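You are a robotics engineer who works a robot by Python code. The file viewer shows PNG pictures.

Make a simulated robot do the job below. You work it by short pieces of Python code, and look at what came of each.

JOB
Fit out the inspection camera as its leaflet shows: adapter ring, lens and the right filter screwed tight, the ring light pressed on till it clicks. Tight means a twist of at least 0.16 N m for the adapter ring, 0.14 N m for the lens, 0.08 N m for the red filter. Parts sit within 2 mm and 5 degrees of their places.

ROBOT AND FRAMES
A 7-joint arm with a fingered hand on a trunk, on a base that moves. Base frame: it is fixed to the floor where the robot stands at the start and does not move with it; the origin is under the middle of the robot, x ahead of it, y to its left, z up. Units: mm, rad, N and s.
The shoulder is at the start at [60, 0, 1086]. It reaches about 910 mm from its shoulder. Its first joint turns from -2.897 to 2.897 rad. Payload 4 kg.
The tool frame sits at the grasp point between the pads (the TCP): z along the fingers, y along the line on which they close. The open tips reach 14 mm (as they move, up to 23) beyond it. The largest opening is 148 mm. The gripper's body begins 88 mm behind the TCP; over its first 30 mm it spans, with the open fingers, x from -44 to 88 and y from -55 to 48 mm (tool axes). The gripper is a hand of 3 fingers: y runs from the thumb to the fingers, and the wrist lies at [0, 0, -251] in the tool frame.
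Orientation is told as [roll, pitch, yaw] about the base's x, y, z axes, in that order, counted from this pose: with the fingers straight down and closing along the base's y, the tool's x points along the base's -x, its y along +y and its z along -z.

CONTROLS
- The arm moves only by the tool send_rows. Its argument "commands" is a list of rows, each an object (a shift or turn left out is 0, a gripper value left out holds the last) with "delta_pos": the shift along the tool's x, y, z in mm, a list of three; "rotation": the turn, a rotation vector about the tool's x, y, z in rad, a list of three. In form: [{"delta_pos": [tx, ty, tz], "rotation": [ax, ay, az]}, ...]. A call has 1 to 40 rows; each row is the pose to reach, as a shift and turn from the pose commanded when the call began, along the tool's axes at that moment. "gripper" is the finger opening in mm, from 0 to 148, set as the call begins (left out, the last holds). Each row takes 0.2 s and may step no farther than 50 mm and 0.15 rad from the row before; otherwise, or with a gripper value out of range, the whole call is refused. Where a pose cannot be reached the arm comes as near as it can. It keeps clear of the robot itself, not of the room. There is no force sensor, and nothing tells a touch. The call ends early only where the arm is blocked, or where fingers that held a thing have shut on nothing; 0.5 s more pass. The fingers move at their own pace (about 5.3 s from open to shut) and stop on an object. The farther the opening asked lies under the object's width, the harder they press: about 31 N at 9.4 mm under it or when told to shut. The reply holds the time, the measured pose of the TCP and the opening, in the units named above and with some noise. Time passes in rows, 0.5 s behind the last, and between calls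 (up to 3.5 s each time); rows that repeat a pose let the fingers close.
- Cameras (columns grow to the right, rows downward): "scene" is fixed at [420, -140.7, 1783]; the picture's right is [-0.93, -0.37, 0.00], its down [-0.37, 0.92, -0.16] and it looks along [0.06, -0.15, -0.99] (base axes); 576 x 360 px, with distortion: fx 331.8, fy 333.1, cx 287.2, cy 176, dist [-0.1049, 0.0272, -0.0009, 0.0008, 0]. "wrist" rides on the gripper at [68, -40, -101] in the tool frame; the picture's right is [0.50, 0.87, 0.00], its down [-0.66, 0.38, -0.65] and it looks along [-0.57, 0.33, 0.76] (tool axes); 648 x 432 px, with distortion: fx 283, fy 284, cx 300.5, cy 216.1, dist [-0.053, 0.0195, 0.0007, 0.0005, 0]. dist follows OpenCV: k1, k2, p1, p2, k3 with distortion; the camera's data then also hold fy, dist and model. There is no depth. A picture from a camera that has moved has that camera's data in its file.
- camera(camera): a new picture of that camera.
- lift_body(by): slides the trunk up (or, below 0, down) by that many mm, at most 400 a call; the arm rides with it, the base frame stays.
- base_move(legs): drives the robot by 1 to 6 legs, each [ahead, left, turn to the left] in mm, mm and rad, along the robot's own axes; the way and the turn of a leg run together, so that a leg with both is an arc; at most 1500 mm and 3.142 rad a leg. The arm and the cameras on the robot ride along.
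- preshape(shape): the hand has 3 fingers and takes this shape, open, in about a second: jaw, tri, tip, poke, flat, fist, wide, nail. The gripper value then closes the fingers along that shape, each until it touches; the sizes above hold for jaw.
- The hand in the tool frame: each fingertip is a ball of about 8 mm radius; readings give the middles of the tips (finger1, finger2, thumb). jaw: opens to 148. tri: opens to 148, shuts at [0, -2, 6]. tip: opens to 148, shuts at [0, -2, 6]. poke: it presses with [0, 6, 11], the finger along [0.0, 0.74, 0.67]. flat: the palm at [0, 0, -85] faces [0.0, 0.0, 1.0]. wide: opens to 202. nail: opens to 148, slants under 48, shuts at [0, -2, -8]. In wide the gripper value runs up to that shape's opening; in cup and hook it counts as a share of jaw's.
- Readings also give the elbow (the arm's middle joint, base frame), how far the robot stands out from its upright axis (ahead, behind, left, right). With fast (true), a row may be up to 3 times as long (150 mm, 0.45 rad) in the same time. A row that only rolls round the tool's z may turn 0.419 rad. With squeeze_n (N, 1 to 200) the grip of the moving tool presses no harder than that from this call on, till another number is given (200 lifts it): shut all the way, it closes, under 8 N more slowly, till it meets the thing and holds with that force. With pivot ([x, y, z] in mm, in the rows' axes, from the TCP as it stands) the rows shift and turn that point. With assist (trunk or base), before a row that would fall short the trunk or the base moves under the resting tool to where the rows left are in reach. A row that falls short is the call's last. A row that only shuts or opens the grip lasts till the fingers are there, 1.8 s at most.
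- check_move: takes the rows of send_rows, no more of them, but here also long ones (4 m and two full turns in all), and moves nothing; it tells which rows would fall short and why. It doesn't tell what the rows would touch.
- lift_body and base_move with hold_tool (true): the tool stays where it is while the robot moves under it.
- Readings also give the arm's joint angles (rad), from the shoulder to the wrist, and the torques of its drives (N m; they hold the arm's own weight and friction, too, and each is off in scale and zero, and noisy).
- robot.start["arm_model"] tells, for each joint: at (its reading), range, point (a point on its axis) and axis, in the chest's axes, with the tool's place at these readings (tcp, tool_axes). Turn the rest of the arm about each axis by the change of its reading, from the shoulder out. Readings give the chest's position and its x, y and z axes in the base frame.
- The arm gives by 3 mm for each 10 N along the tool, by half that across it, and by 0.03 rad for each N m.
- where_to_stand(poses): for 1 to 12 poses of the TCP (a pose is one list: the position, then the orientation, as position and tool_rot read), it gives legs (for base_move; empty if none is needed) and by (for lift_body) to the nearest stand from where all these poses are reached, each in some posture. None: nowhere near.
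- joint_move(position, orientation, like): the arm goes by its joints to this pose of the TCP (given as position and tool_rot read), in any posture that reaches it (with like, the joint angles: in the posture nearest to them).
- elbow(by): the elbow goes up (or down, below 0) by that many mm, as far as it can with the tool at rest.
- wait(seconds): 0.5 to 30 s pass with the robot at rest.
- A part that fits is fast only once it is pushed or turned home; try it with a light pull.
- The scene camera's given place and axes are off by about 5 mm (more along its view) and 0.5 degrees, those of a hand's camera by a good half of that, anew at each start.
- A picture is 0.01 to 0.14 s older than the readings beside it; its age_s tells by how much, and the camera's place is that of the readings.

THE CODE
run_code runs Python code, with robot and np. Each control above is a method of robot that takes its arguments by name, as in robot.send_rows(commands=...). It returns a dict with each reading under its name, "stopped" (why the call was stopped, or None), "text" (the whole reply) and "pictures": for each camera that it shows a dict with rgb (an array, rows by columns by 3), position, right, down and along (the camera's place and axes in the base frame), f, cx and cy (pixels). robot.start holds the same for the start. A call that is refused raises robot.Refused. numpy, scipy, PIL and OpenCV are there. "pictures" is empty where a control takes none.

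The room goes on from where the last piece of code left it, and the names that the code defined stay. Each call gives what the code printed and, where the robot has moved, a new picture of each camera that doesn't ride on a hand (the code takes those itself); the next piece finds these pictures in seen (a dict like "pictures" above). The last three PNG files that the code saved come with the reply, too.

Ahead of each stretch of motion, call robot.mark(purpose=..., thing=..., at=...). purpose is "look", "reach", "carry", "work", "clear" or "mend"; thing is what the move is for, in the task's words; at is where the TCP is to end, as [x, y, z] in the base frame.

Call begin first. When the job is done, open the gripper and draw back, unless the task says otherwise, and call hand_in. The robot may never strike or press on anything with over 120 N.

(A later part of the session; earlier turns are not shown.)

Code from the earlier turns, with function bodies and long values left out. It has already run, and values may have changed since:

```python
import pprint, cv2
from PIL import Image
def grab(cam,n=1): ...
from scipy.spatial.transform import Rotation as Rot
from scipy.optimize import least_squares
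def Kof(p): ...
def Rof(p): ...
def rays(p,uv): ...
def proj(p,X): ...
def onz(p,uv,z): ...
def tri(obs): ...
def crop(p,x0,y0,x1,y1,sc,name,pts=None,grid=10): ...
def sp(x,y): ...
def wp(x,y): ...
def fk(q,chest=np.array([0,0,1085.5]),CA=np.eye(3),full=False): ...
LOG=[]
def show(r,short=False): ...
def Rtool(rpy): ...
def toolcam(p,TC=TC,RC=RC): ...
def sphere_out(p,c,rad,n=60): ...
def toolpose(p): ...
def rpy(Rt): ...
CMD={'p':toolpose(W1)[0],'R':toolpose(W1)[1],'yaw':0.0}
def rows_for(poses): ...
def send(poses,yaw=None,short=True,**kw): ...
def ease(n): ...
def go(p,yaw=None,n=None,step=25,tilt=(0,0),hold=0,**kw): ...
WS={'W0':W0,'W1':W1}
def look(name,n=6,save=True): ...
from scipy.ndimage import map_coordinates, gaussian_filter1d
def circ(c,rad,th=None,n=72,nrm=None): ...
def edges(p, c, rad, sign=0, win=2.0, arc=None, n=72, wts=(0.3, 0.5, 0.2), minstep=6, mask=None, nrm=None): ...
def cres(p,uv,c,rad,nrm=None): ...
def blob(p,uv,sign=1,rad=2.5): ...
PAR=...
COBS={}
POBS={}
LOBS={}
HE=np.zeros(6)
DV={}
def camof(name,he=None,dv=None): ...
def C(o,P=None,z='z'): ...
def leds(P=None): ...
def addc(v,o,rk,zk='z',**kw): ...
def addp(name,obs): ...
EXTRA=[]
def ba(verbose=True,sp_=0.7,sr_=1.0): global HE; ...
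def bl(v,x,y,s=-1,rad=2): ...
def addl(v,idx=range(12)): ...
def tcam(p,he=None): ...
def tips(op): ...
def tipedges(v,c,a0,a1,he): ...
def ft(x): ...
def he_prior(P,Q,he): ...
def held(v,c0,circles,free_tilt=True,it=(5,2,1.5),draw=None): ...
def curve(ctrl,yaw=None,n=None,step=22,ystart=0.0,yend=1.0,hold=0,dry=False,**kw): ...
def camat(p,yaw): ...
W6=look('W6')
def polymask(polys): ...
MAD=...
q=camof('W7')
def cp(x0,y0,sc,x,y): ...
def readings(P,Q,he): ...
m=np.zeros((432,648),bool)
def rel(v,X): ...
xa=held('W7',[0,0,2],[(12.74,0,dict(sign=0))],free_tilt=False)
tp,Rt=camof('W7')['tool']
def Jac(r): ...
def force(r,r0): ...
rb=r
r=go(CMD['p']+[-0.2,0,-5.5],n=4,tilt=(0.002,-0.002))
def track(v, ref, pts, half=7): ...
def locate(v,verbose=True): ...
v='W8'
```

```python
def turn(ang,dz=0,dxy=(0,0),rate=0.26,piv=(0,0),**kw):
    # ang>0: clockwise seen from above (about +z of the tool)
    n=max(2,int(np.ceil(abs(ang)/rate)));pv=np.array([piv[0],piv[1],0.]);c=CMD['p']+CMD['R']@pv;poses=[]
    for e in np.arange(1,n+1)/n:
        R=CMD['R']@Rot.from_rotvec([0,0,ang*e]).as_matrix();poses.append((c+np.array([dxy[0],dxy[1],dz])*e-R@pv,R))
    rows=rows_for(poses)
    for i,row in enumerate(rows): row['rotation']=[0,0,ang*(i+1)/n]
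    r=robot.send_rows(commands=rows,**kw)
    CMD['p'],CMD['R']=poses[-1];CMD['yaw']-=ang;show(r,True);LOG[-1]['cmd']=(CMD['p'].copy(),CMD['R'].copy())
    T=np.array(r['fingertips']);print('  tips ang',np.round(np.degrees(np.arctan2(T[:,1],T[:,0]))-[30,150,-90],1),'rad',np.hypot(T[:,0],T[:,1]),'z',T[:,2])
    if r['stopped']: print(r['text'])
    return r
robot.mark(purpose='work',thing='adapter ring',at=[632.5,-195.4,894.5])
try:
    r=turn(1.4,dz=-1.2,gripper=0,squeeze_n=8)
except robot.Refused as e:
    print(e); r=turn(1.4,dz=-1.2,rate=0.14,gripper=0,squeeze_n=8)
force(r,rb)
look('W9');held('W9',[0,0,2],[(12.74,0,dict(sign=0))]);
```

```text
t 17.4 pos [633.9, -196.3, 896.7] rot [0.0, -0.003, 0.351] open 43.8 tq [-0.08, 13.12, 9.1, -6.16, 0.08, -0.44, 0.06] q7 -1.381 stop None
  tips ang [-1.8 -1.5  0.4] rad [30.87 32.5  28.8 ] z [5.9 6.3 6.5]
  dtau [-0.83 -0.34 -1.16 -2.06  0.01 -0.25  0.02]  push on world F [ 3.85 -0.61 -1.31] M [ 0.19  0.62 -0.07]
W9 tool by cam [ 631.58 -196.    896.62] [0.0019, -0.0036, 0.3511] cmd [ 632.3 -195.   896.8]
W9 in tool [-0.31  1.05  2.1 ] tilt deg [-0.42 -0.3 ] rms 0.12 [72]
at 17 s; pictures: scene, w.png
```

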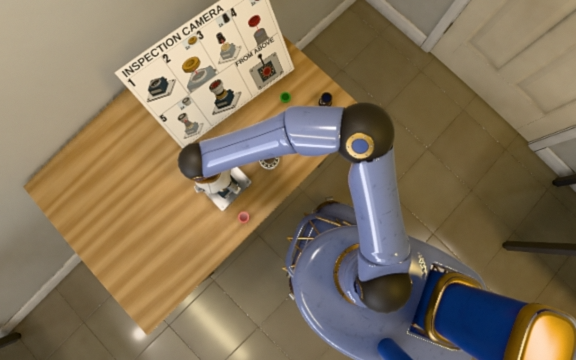

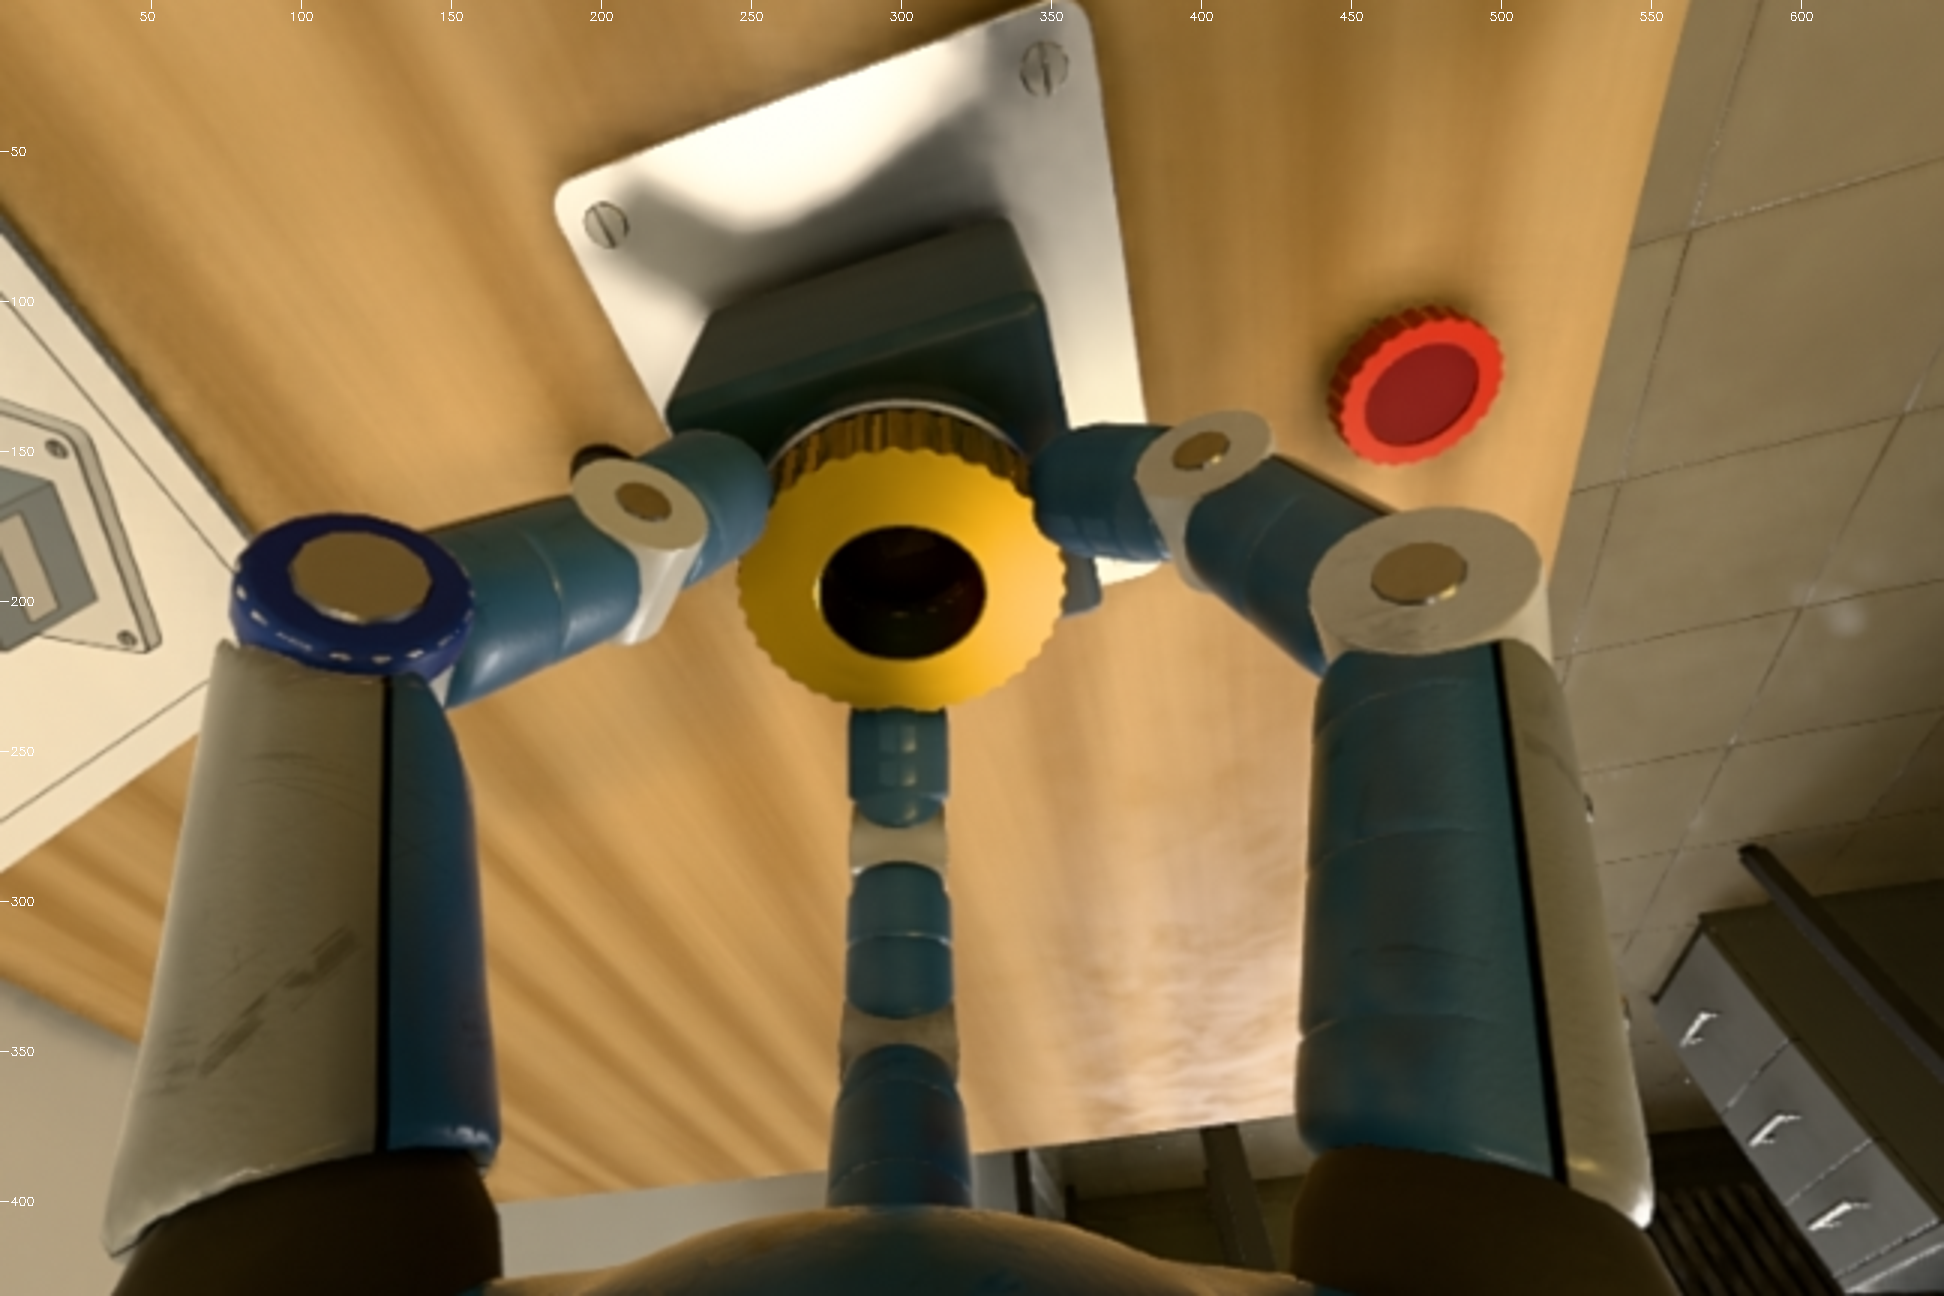

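```python
def axisz(v,rad,z0,kw=dict(sign=0),xy=None):
    q=camof(v);xy=C('mo')[:2] if xy is None else xy;side=np.cross(q['along'],[0,0,1.]);side/=np.linalg.norm(side);x=np.array([z0,0,rad])
    for w in (4,1.5):
        uv=edges(q,np.r_[xy,x[0]]+side*x[1],x[2],win=w,**kw)
        x=least_squares(lambda x:np.r_[cres(q,uv,np.r_[xy,x[0]]+side*x[1],x[2]),(x[2]-rad)*3],x,loss='soft_l1',f_scale=.3).x
    print(v,'z %.2f side %.2f r %.2f'%tuple(x));return x
def knurl(v,c,rad,N,ch=(.3,.7,-.6),arcs=((0,40),(110,25),(-110,25))):
    q=camof(v);a0=np.arctan2(q['position'][1]-c[1],q['position'][0]-c[0]);g=q['rgb'].astype(float)@np.array(ch);out=[]
    for ac,hw in arcs:
        th=a0+np.radians(np.arange(ac-hw,ac+hw,.25));U=proj(q,circ(c,rad,th));V=map_coordinates(g,[U[:,1],U[:,0]],order=3);V-=gaussian_filter1d(V,30)
        out.append((V*np.hanning(len(V))*np.exp(1j*N*th)).mean())
    return np.array(out)
for k in [k for k in POBS if k[1]=='s3']: del POBS[k]
POBS[('W9','s2')]=np.array(wp(606,225));addp('s1',{'W6':cp(180,0,8,1358,863),'W9':wp(1044.5,69)})
print(proj(camof('W9'),[C('s2'),C('s1'),C('s3')]),POBS[('W9','s2')])
def screws(P,Q,he):
    return np.r_[(P['s1.z']-P['s2.z'])/.1,(C('s1',P)+C('s4',P)-C('s2',P)-C('s3',P))/.1,((C('s1',P)+C('s4',P))/2-C('mo',P))[:2]/.3]
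EXTRA[:]=[he_prior,readings,screws]
U=proj(camof('W8'),leds());addl('W8',[i for i in range(12) if U[i,0]<638])
addc('W9','red','ri',sign=1,win=4,wts=(1,0,0));locate('W9');addc('W9','red','ri',sign=1,win=1.5,wts=(1,0,0))
for v in ['W8','W9']: addc(v,'mo','ro',sign=-1,win=2,arc=(0,45),minstep=15)
ba(sp_=1.,sr_=1.5)
for v in ['W7','W8','W9']: axisz(v,12.74,{'W7':900}.get(v,895))
print([(N,np.abs(knurl('W4',C('ad'),24.6,N).sum()).round(1)) for N in range(28,46)])
```

```text
[[200.61  76.85]
 [348.04  23.32]
 [370.77 186.17]] [201.67  74.67]
W9 tool [ 632.43 -195.64  897.28] rpy mrad [  0.52  -3.59 349.39] cost 19.5 sd [0.15 0.18 0.19]
cost 285.8 n 2083
HE [-0.68  2.7   1.66 -0.44  3.78  3.01] sd [0.49 0.43 0.83 0.99 1.35 1.74]
ad.x 494.85(0.53); ad.y -407.46(0.51); ad.z 836.93(0.94); ad.ri 12.76(0.05); ad.ro 24.63(0.08); li.x 540.99(0.41); li.y -308.13(0.45); li.z 862.29(0.88); li.ri 16.74(0.04); li.rl 22.93(0.05); li.ph -224.76(0.22); li.dl 1.55(0.04); mo.x 632.72(0.48); mo.y -195.19(0.53); mo.z 880.80(0.91); mo.ri 20.87(0.07); red.x 546.71(0.49); red.y -128.23(0.52); red.z 832.46(0.95); red.ri 11.44(0.05); s2.x 650.62(0.49); s2.y -257.60(0.56); s2.z 830.13(1.01); s3.x 614.54(0.55); s3.y -131.59(0.66); s3.z 830.07(1.03); mo.ro 24.89(0.08); s4.x 689.79(0.58); s4.y -163.42(0.67); s4.z 830.11(1.02); s1.x 575.37(0.45); s1.y -225.79(0.48); s1.z 830.11(1.02)
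W0 [-0.74  0.44 -0.4  -0.35 -0.32 -0.64] [ 156.65 -362.97 1133.39]
W1 [-0.63  0.86 -0.01 -1.17  0.16  0.93] [ 290.34 -472.55 1133.47]
W2 [-0.79  0.6   0.28  0.48  1.13 -2.11] [ 454.   -421.69  984.65]
W3 [ 0.98 -1.8  -0.18  0.63 -0.63 -1.44] [ 493.44 -411.5   882.28]
W4 [ 0.15  0.04  0.5   1.35 -0.7   0.04] [ 494.21 -408.58  840.19]
W6 [ 0.57 -0.06  0.37  0.76 -0.2   1.23] [ 616.63 -215.09  969.46]
W7 [ 0.31  1.86  0.16 -1.92 -0.77  2.  ] [ 633.7  -196.19  902.28]
W8 [-0.21  1.99  0.62  0.07 -0.31  1.21] [ 633.   -195.92  897.66]
W9 [ 1.23  0.34  0.49 -0.81 -0.04 -1.64] [ 632.81 -195.66  897.11]
big: [(('W9', 's2'), 1.3)]
W7 z 899.91 side 0.21 r 12.76
W8 z 896.22 side -0.16 r 12.67
W9 z 895.54 side -0.27 r 12.70
[(28, np.float64(0.5)), (29, np.float64(0.8)), (30, np.float64(1.5)), (31, np.float64(1.4)), (32, np.float64(0.9)), (33, np.float64(2.7)), (34, np.float64(1.0)), (35, np.float64(0.9)), (36, np.float64(4.3)), (37, np.float64(1.9)), (38, np.float64(0.7)), (39, np.float64(3.5)), (40, np.float64(2.5)), (41, np.float64(0.9)), (42, np.float64(1.2)), (43, np.float64(1.4)), (44, np.float64(0.6)), (45, np.float64(0.8))]
at 17 s; pictures: none, as the robot has not moved
```

```python
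def visible(v,X,mask,m=10):
    q=camof(v);U=proj(q,X);ok=[]
    md=cv2.dilate(mask.astype(np.uint8),np.ones((m,m),np.uint8))
    for (u,w),x in zip(U,np.reshape(X,(-1,3))):
        d=x-q['position']
        ok.append(d@q['along']/np.linalg.norm(d)>0.5 and m<u<648-m and m<w<432-m and not md[int(w),int(u)])
    return np.array(ok)
SREF={'s1':'W9','s2':'W9','s4':'W8'}
def autoloc(v,mask,rim=True,light=True,red=True):
    for it in range(2):
        w=(4,1.5)[it]
        if rim: addc(v,'mo','ro',sign=-1,win=w,arc=(0,45),minstep=12)
        if light and visible(v,C('li'),mask,25)[0]:
            addc(v,'li','ri',sign=1,win=w+1,minstep=20,mask=mask)
            if it: addl(v,np.where(visible(v,leds(),mask))[0])
        if red and visible(v,C('red'),mask,10)[0]: addc(v,'red','ri',sign=1,win=w,wts=(1,0,0),mask=mask)
        for sname in SREF:
            if visible(v,C(sname),mask,14)[0]: track(v,SREF[sname],[sname],half=8)
        locate(v,it==1)
r=turn(1.8,dz=-0.8,dxy=(-0.3,0));force(r,rb)
look('W10');autoloc('W10',MAD);axisz('W10',12.74,895)
if abs(r['joint torques'][6])<0.13:
    r=turn(1.3,dz=-0.5);force(r,rb)
    look('W11',save=False);autoloc('W11',MAD);axisz('W11',12.74,894)
    crop(WS['W11'],0,0,648,432,2,'w2.png',grid=50)
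```

```text
t 19.1 pos [630.4, -195.3, 896.0] rot [-0.001, 0.005, -1.453] open 44.3 tq [1.12, 13.24, 5.02, -8.65, -0.29, -0.32, 0.01] q7 0.276 stop None
  tips ang [-1.8 -0.3  0. ] rad [30.87 30.34 29.8 ] z [5.9 6.1 6.5]
  dtau [ 0.37 -0.22 -5.24 -4.55 -0.36 -0.13 -0.03]  push on world F [ 6.6  -6.28 -2.59] M [ 0.81  1.09 -0.14]
W10 tool by cam [ 634.13 -195.83  895.13] [-0.0007, 0.0051, -1.4524] cmd [ 632. -195.  896.]
lost s1 0.5413016
lost s1 0.54044765
W10 tool [ 632.79 -196.    895.6 ] rpy mrad [   -0.62     5.02 -1452.41] cost 4.5 sd [0.17 0.22 0.63]
W10 z 894.73 side 0.02 r 12.58
t 20.5 pos [633.0, -195.7, 896.2] rot [-0.008, 0.007, -2.752] open 44.2 tq [2.41, 12.57, 4.29, -7.15, -0.35, 0.14, 0.07] q7 1.576 stop None
  tips ang [0.2 2.3 0. ] rad [30.2  30.59 29.8 ] z [6.  6.2 6.5]
  dtau [ 1.66 -0.89 -5.97 -3.05 -0.42  0.33  0.03]  push on world F [ 3.87 -7.41 -4.56] M [ 0.84  0.84 -0.18]
W11 tool by cam [ 634.95 -197.24  896.41] [-0.0091, 0.0077, -2.7513] cmd [ 632.  -195.   895.5]
W11 tool [ 632.79 -196.25  895.7 ] rpy mrad [   -9.34    12.58 -2752.42] cost 16.2 sd [0.08 0.1  0.25]
W11 z 894.65 side -0.05 r 12.61
at 21 s; pictures: scene, w.png, w2.png
```

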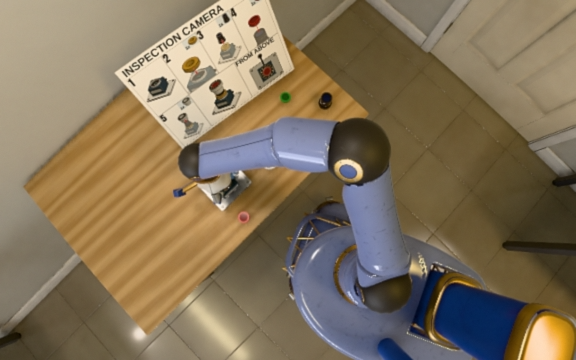

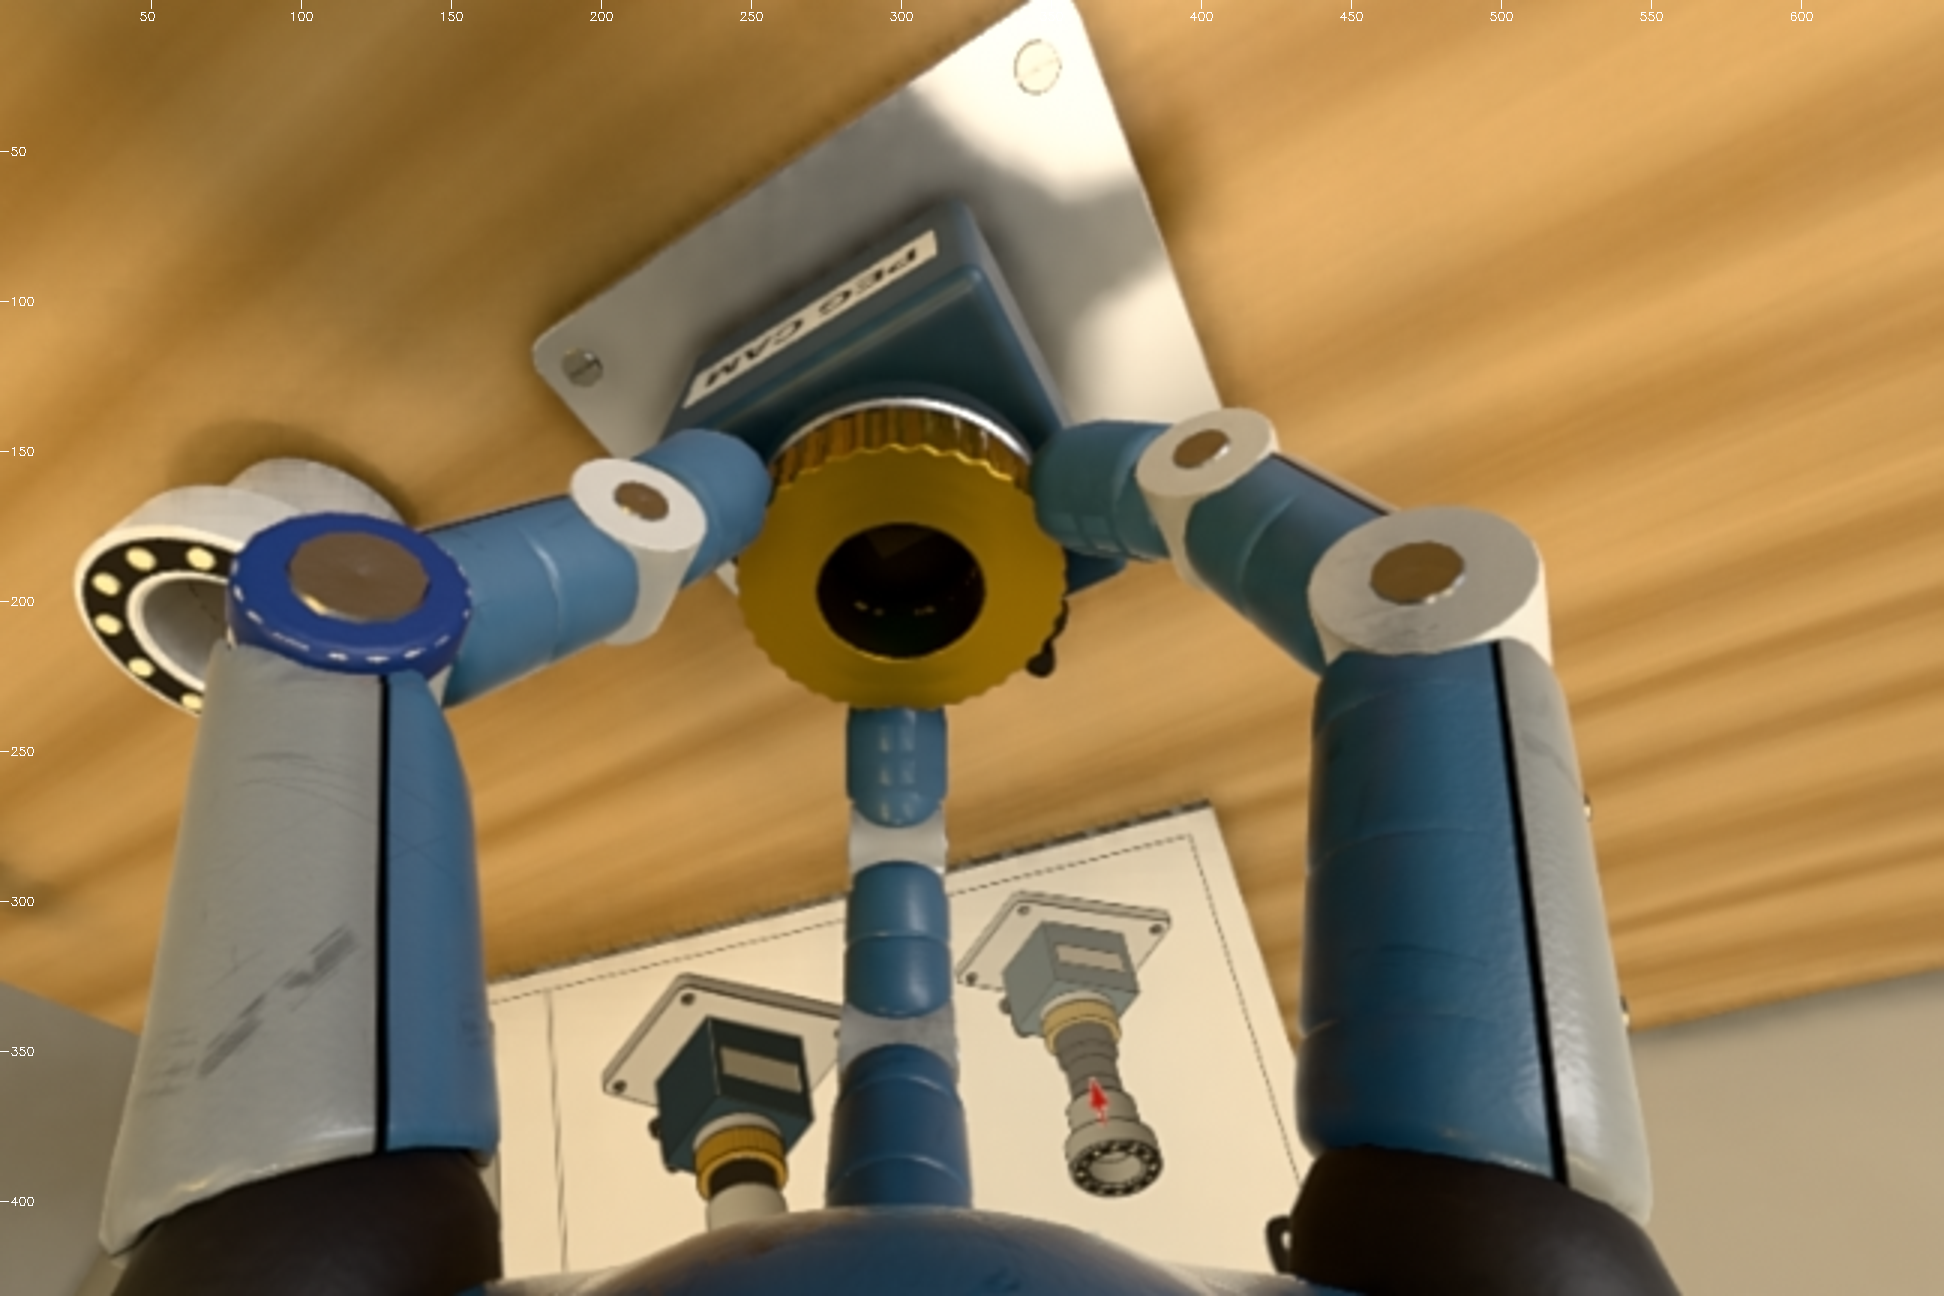

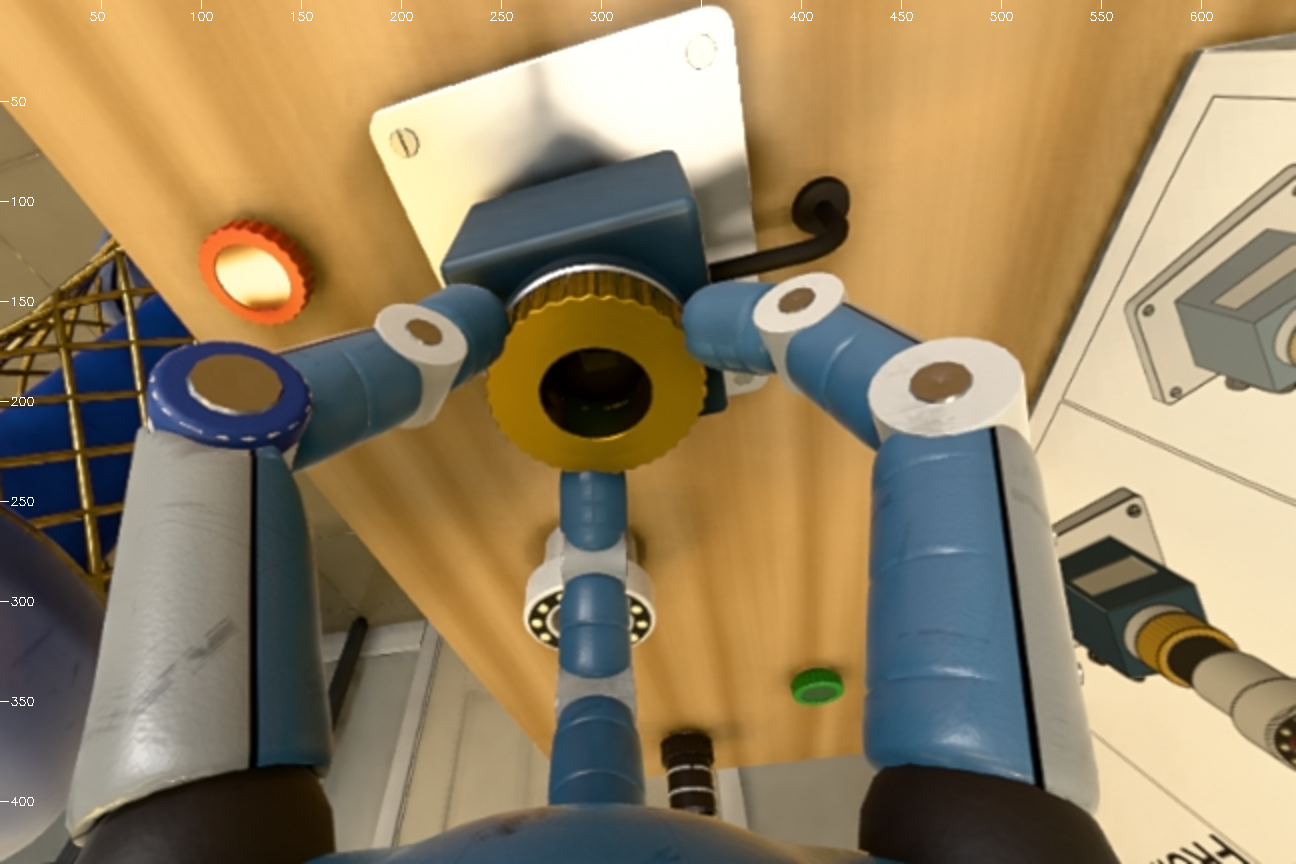

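```python
def w2p(x,y): return np.array([(x+.5)/2-.5,(y+.5)/2-.5])
POBS[('W10','s1')]=np.array(wp(582,367.5));POBS[('W10','s3')]=np.array(wp(1037.5,67))
POBS[('W11','s3')]=w2p(404,143);POBS[('W11','s4')]=w2p(701.5,51)
addc('W11','red','ri',sign=-1,win=3,wts=(0,.5,.5),arc=(0,100))
POBS[('W10','f_l1')]=bl('W10',687,998,rad=2.5)
ba(False,sp_=1.,sr_=1.5);SREF['s3']='W11'
print(HE,C('mo'),C('red'),C('li'))
for v in ['W8','W9','W10','W11']: locate(v);axisz(v,12.74,895)
r=turn(1.25,dz=-0.4,dxy=(0,0.4));force(r,rb)
look('W12');autoloc('W12',MAD);axisz('W12',12.74,894);print(r['text'])
```

```text
[-0.83  2.71  1.65  0.03  3.65  3.29] [ 632.9  -195.34  880.64] [ 546.89 -128.91  832.58] [ 541.08 -308.27  862.22]
W8 tool [ 633.15 -196.25  897.57] rpy mrad [  -4.68    1.5  1750.15] cost 15.3 sd [0.07 0.07 0.13]
W8 z 896.05 side -0.20 r 12.68
W9 tool [ 632.96 -195.8   896.74] rpy mrad [  1.64  -3.31 352.07] cost 5.8 sd [0.08 0.07 0.16]
W9 z 895.25 side -0.20 r 12.69
W10 tool [ 632.72 -195.66  896.49] rpy mrad [   -0.37     4.94 -1450.78] cost 7.1 sd [0.08 0.08 0.21]
W10 z 894.98 side -0.00 r 12.65
W11 tool [ 633.21 -196.24  896.02] rpy mrad [  -10.25     7.98 -2753.58] cost 29.3 sd [0.09 0.09 0.23]
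W11 z 894.67 side -0.04 r 12.65
t 21.9 pos [633.2, -195.9, 895.7] rot [-0.002, -0.003, 2.278] open 43.9 tq [1.32, 11.94, 3.29, -5.07, 0.08, 0.47, 0.07] q7 2.737 stop None
  tips ang [0.2 2.3 0. ] rad [30.2  30.59 29.8 ] z [6.  6.2 6.5]
  dtau [ 0.57 -1.52 -6.97 -0.97  0.01  0.66  0.03]  push on world F [ 0.89 -5.93 -5.59] M [ 0.76  0.67 -0.2 ]
W12 tool by cam [ 632.55 -198.14  896.09] [-0.0024, -0.0028, 2.2791] cmd [ 632.  -194.6  895.1]
W12 tool [ 632.85 -196.1   896.03] rpy mrad [  -0.92   -3.18 2278.03] cost 4.8 sd [0.12 0.08 0.28]
W12 z 894.68 side -0.06 r 12.65
time: 21.9
position: [633.2, -195.9, 895.7]
tool_rot: [-0.002, -0.003, 2.278]
opening: 43.9
shape: jaw
fingertips: [[26.1, 15.2, 6.0], [-27.1, 14.2, 6.2], [0.0, -29.8, 6.5]]
joint angles: [-2.344, -0.677, -2.347, 1.857, -0.62, 0.874, 2.737]
joint torques: [1.32, 11.94, 3.29, -5.07, 0.08, 0.47, 0.07]
elbow: [375.4, -253.5, 1331.5]
joints allow a turn about the tool's z of: [0.349, -6.109]
trunk travel left (down, up): [-521.0, 69.0]
robot x, y, heading: [129.5, -111.5, 0.003]
stands out: [605.0, 343.0, 346.0, 327.0]
chest position: [132.2, -110.3, 1085.5]
chest axes: [[1.0, 0.0017, -0.0002], [-0.0017, 1.0, -0.0002], [0.0002, 0.0002, 1.0]]
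at 22 s; pictures: scene, w.png
```

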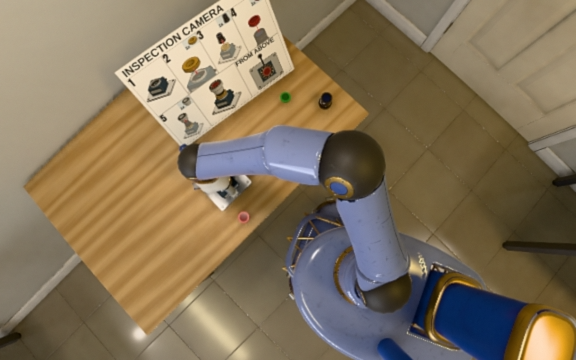

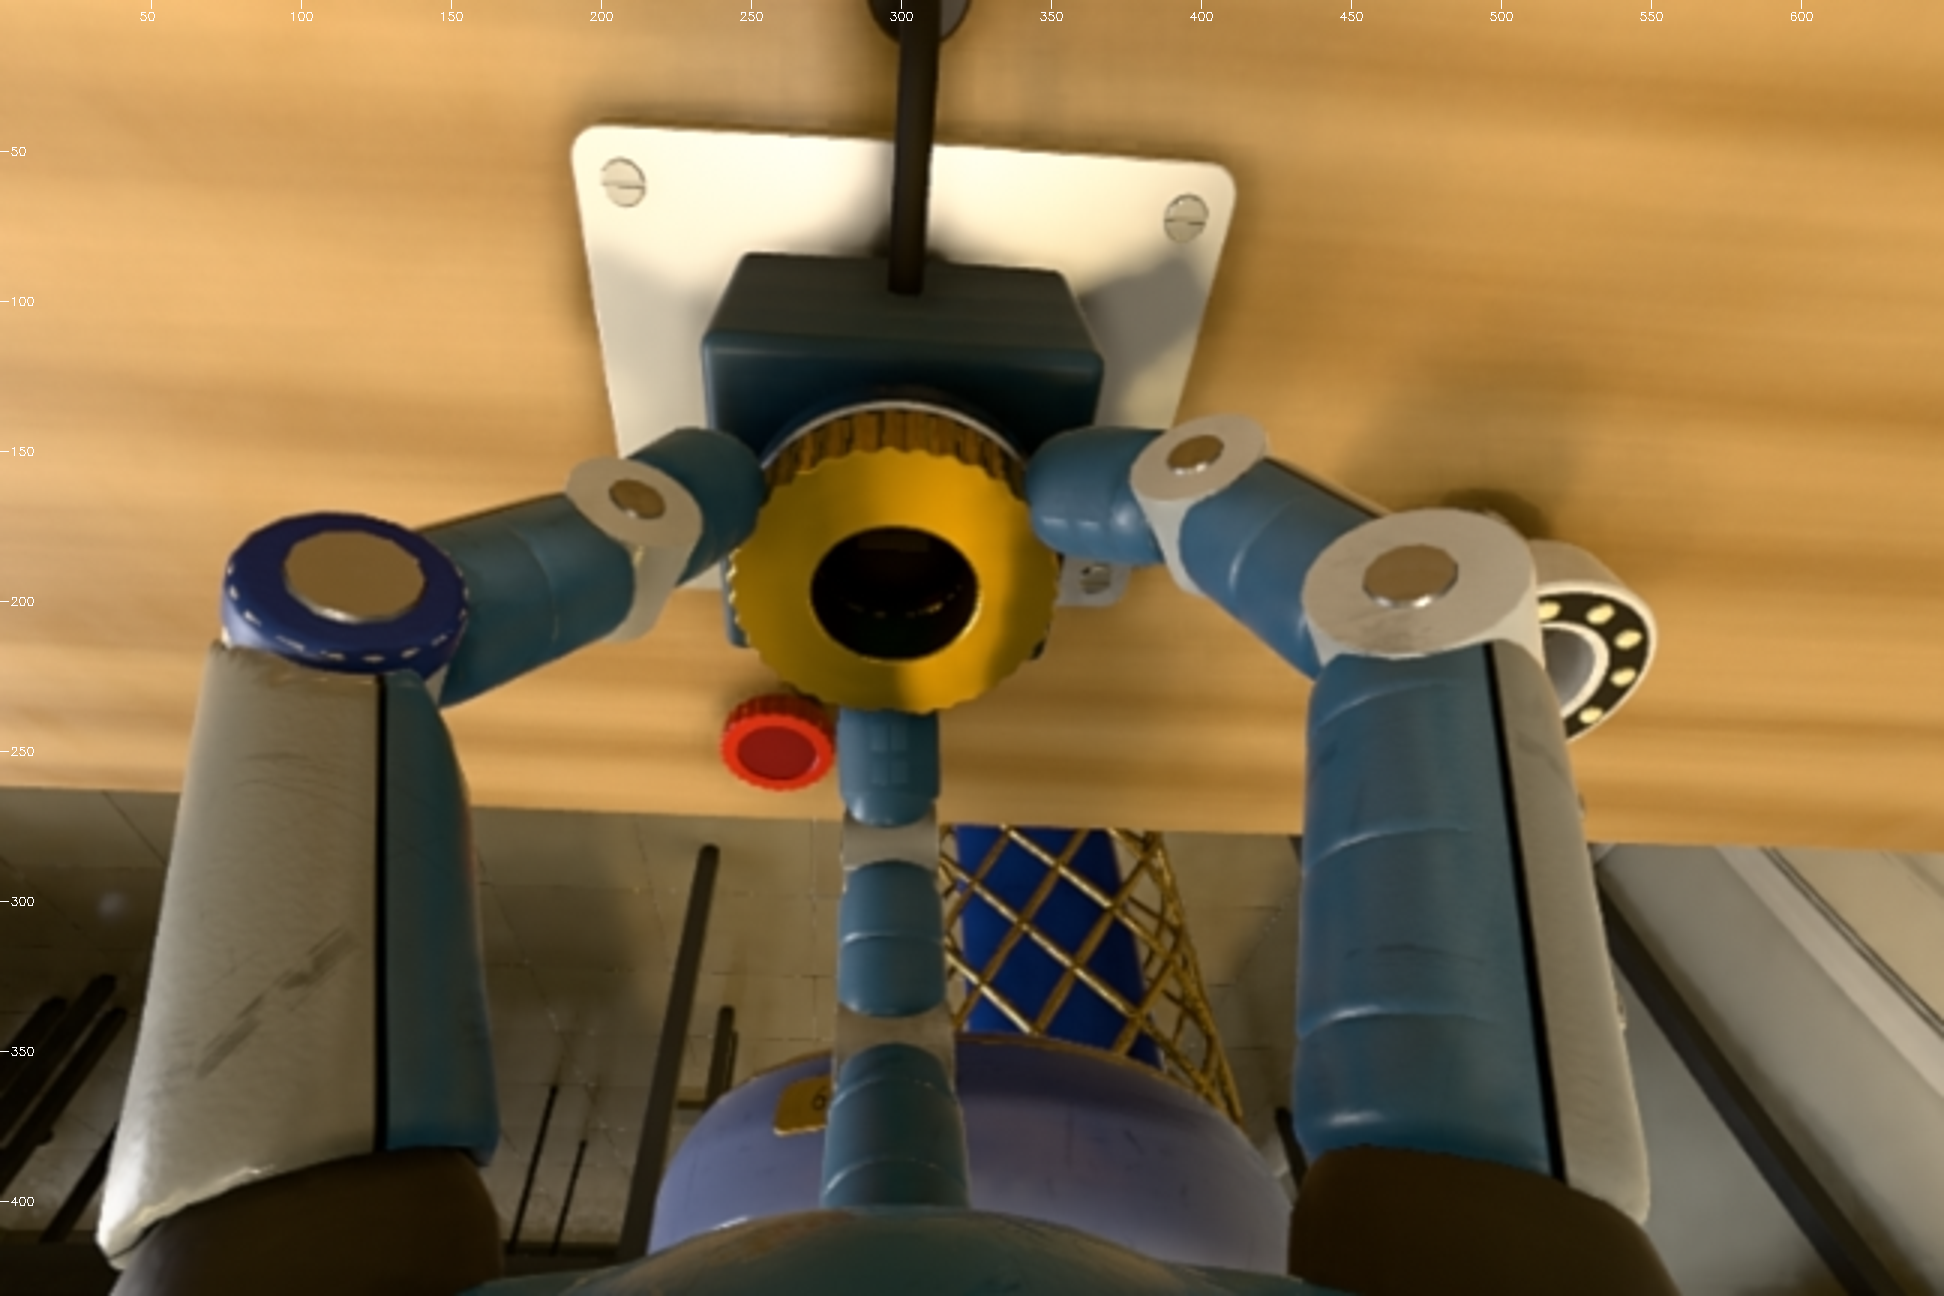

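```python
ims=[crop(WS[v],250,122,350,172,9,None) for v in ['W7','W8','W9','W10','W11','W12']]
Image.fromarray(np.vstack([np.hstack(ims[i:i+2]) for i in (0,2,4)])).save('a.png')
q=tcam(W6);c=held('W7',[0,0,2],[(12.7,0,dict(sign=0))],free_tilt=False)[:3]
for h in [0,11,12,13,14]: print(h,proj(q,circ(c+[0,0,h],25))[:,1].min())
for h in [14,15,16,17,18]: print(h,proj(q,circ(c+[0,0,h],12.7))[:,1].max())
```

```text
W7 in tool [-0.91  0.29  1.65] tilt deg [-0.  0.] rms 0.15 [72]
0 149.55508712032483
11 137.3840940320765
12 136.36225559667872
13 135.35337392155276
14 134.35720717924517
14 202.50202762656076
15 201.32144714465466
16 200.15293740878263
17 198.9963203905022
18 197.8514214105756
at 22 s; pictures: a.png
```

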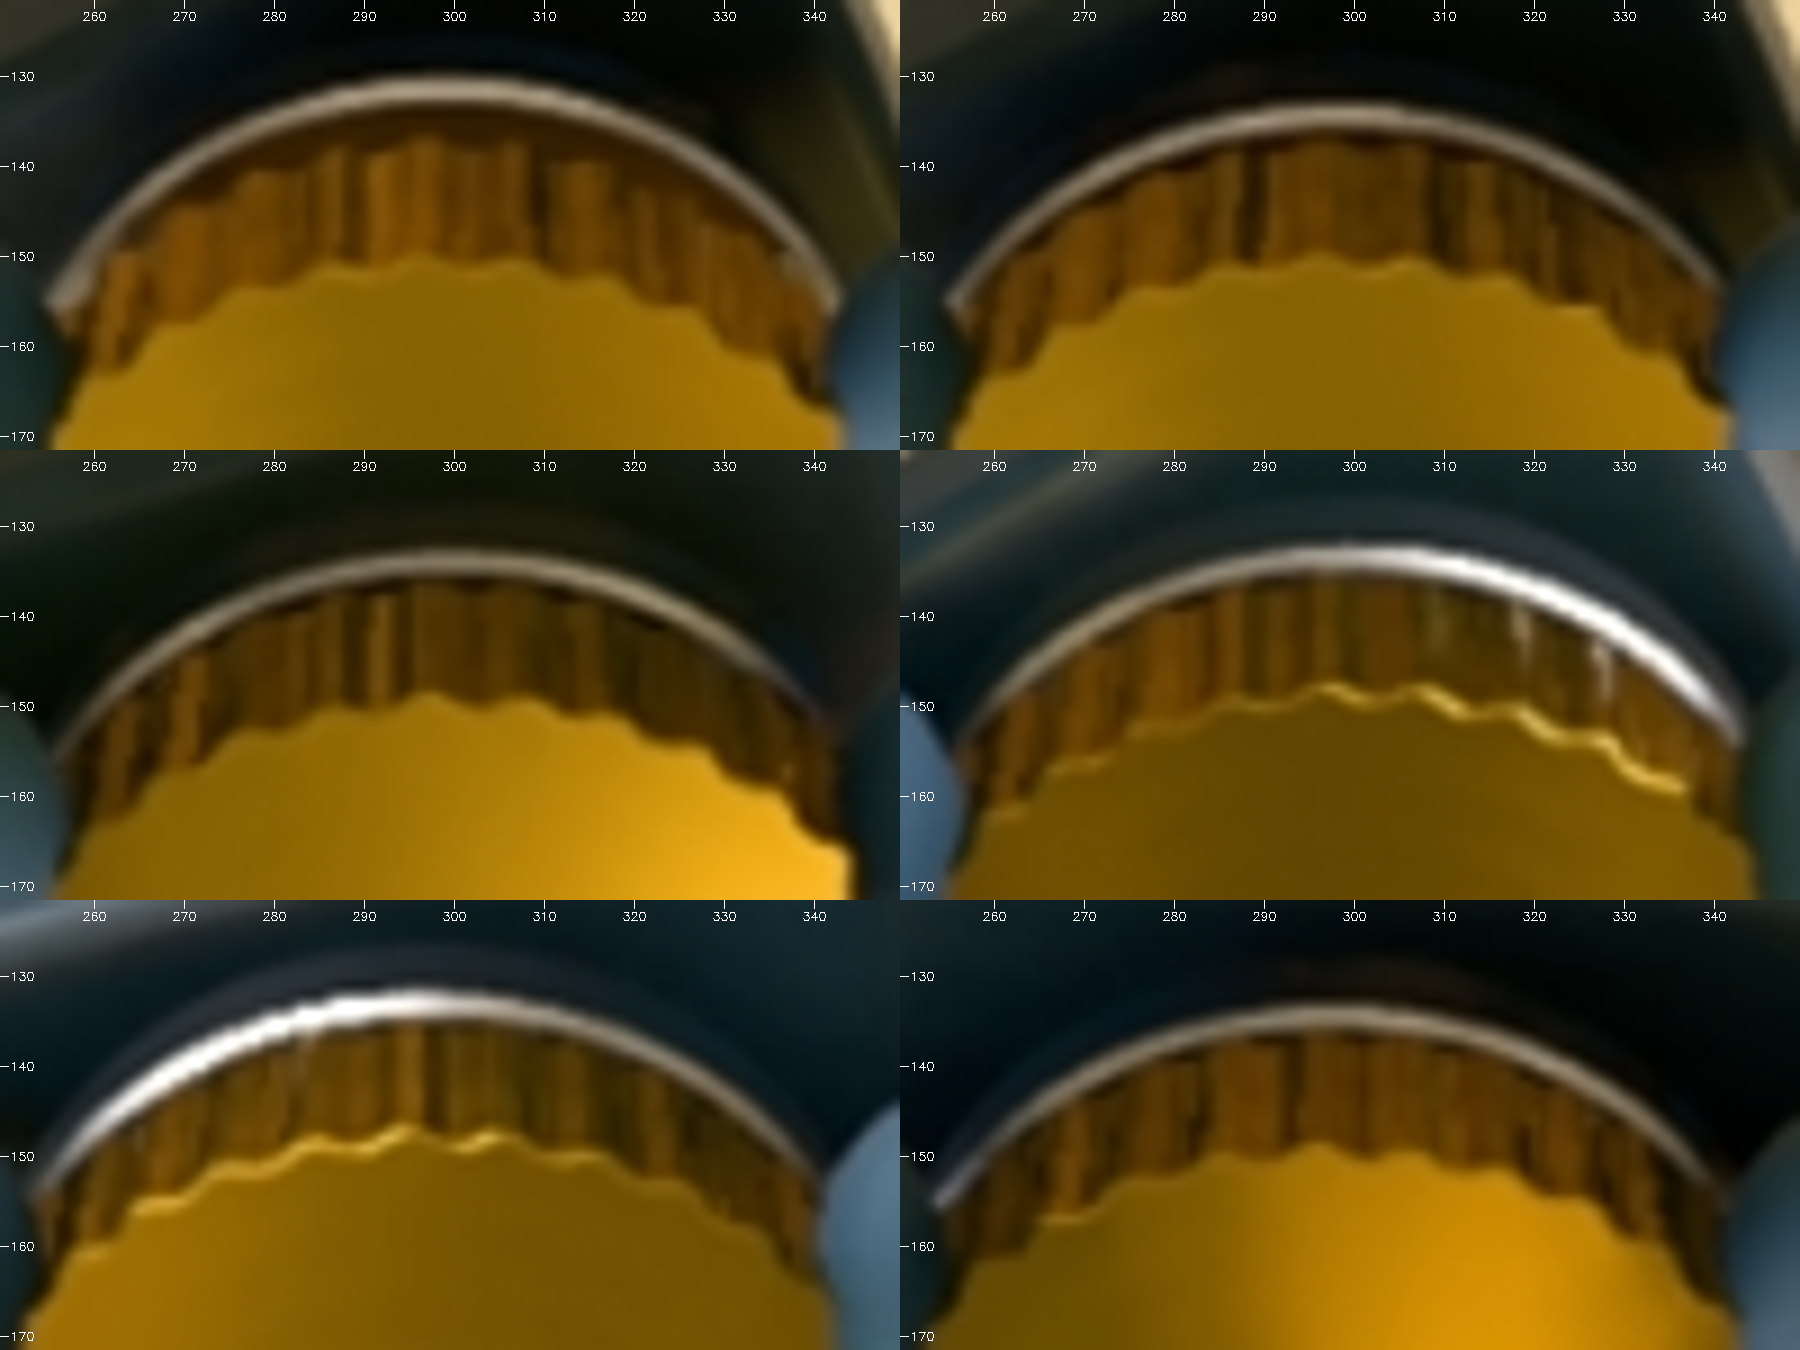

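```python
def turn(ang,dz=0,dxy=(0,0),rate=0.3,pre=0,**kw):
    n=max(1,int(np.ceil(abs(ang)/rate)));es=np.r_[np.zeros(pre),np.arange(1,n+1)/n];poses=[]
    for e in es: poses.append((CMD['p']+np.array([dxy[0],dxy[1],dz])*e,CMD['R']@Rot.from_rotvec([0,0,ang*e]).as_matrix()))
    rows=rows_for(poses)
    for e,row in zip(es,rows): row['rotation']=[0,0,float(ang*e)]
    r=robot.send_rows(commands=rows,**kw)
    CMD['p'],CMD['R']=poses[-1];CMD['yaw']-=ang;show(r,True);LOG[-1]['cmd']=(CMD['p'].copy(),CMD['R'].copy())
    T=np.array(r['fingertips']);print('  tips ang',np.round(np.degrees(np.arctan2(T[:,1],T[:,0]))-[30,150,-90],1),'rad',np.hypot(T[:,0],T[:,1]),'z',T[:,2])
    if r['stopped']: print(r['text'])
    return r
r=turn(-5.7,dz=0.7,rate=0.39,pre=2,gripper=57);rb=r
look('W13');autoloc('W13',MAD);axisz('W13',12.7,894.5);
```

```text
t 26.6 pos [635.2, -196.0, 895.6] rot [-0.002, -0.005, 1.709] open 55.8 tq [0.28, 13.38, 10.58, -3.78, 0.17, -0.15, -0.01] q7 -2.585 stop None
  tips ang [-0.1  0.6 -0.2] rad [36.91 36.72 36.8 ] z [5.7 5.9 6. ]
W13 tool by cam [ 632.58 -197.97  895.87] [-0.0013, -0.0048, 1.7075] cmd [ 632.  -194.6  895.8]
lost s2 0.3144794
lost s2 0.31484276
W13 tool [ 632.76 -196.57  895.48] rpy mrad [  -2.9    -6.22 1710.27] cost 31.7 sd [0.07 0.07 0.14]
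W13 z 894.58 side 0.04 r 12.66
at 27 s; pictures: scene, w.png
```

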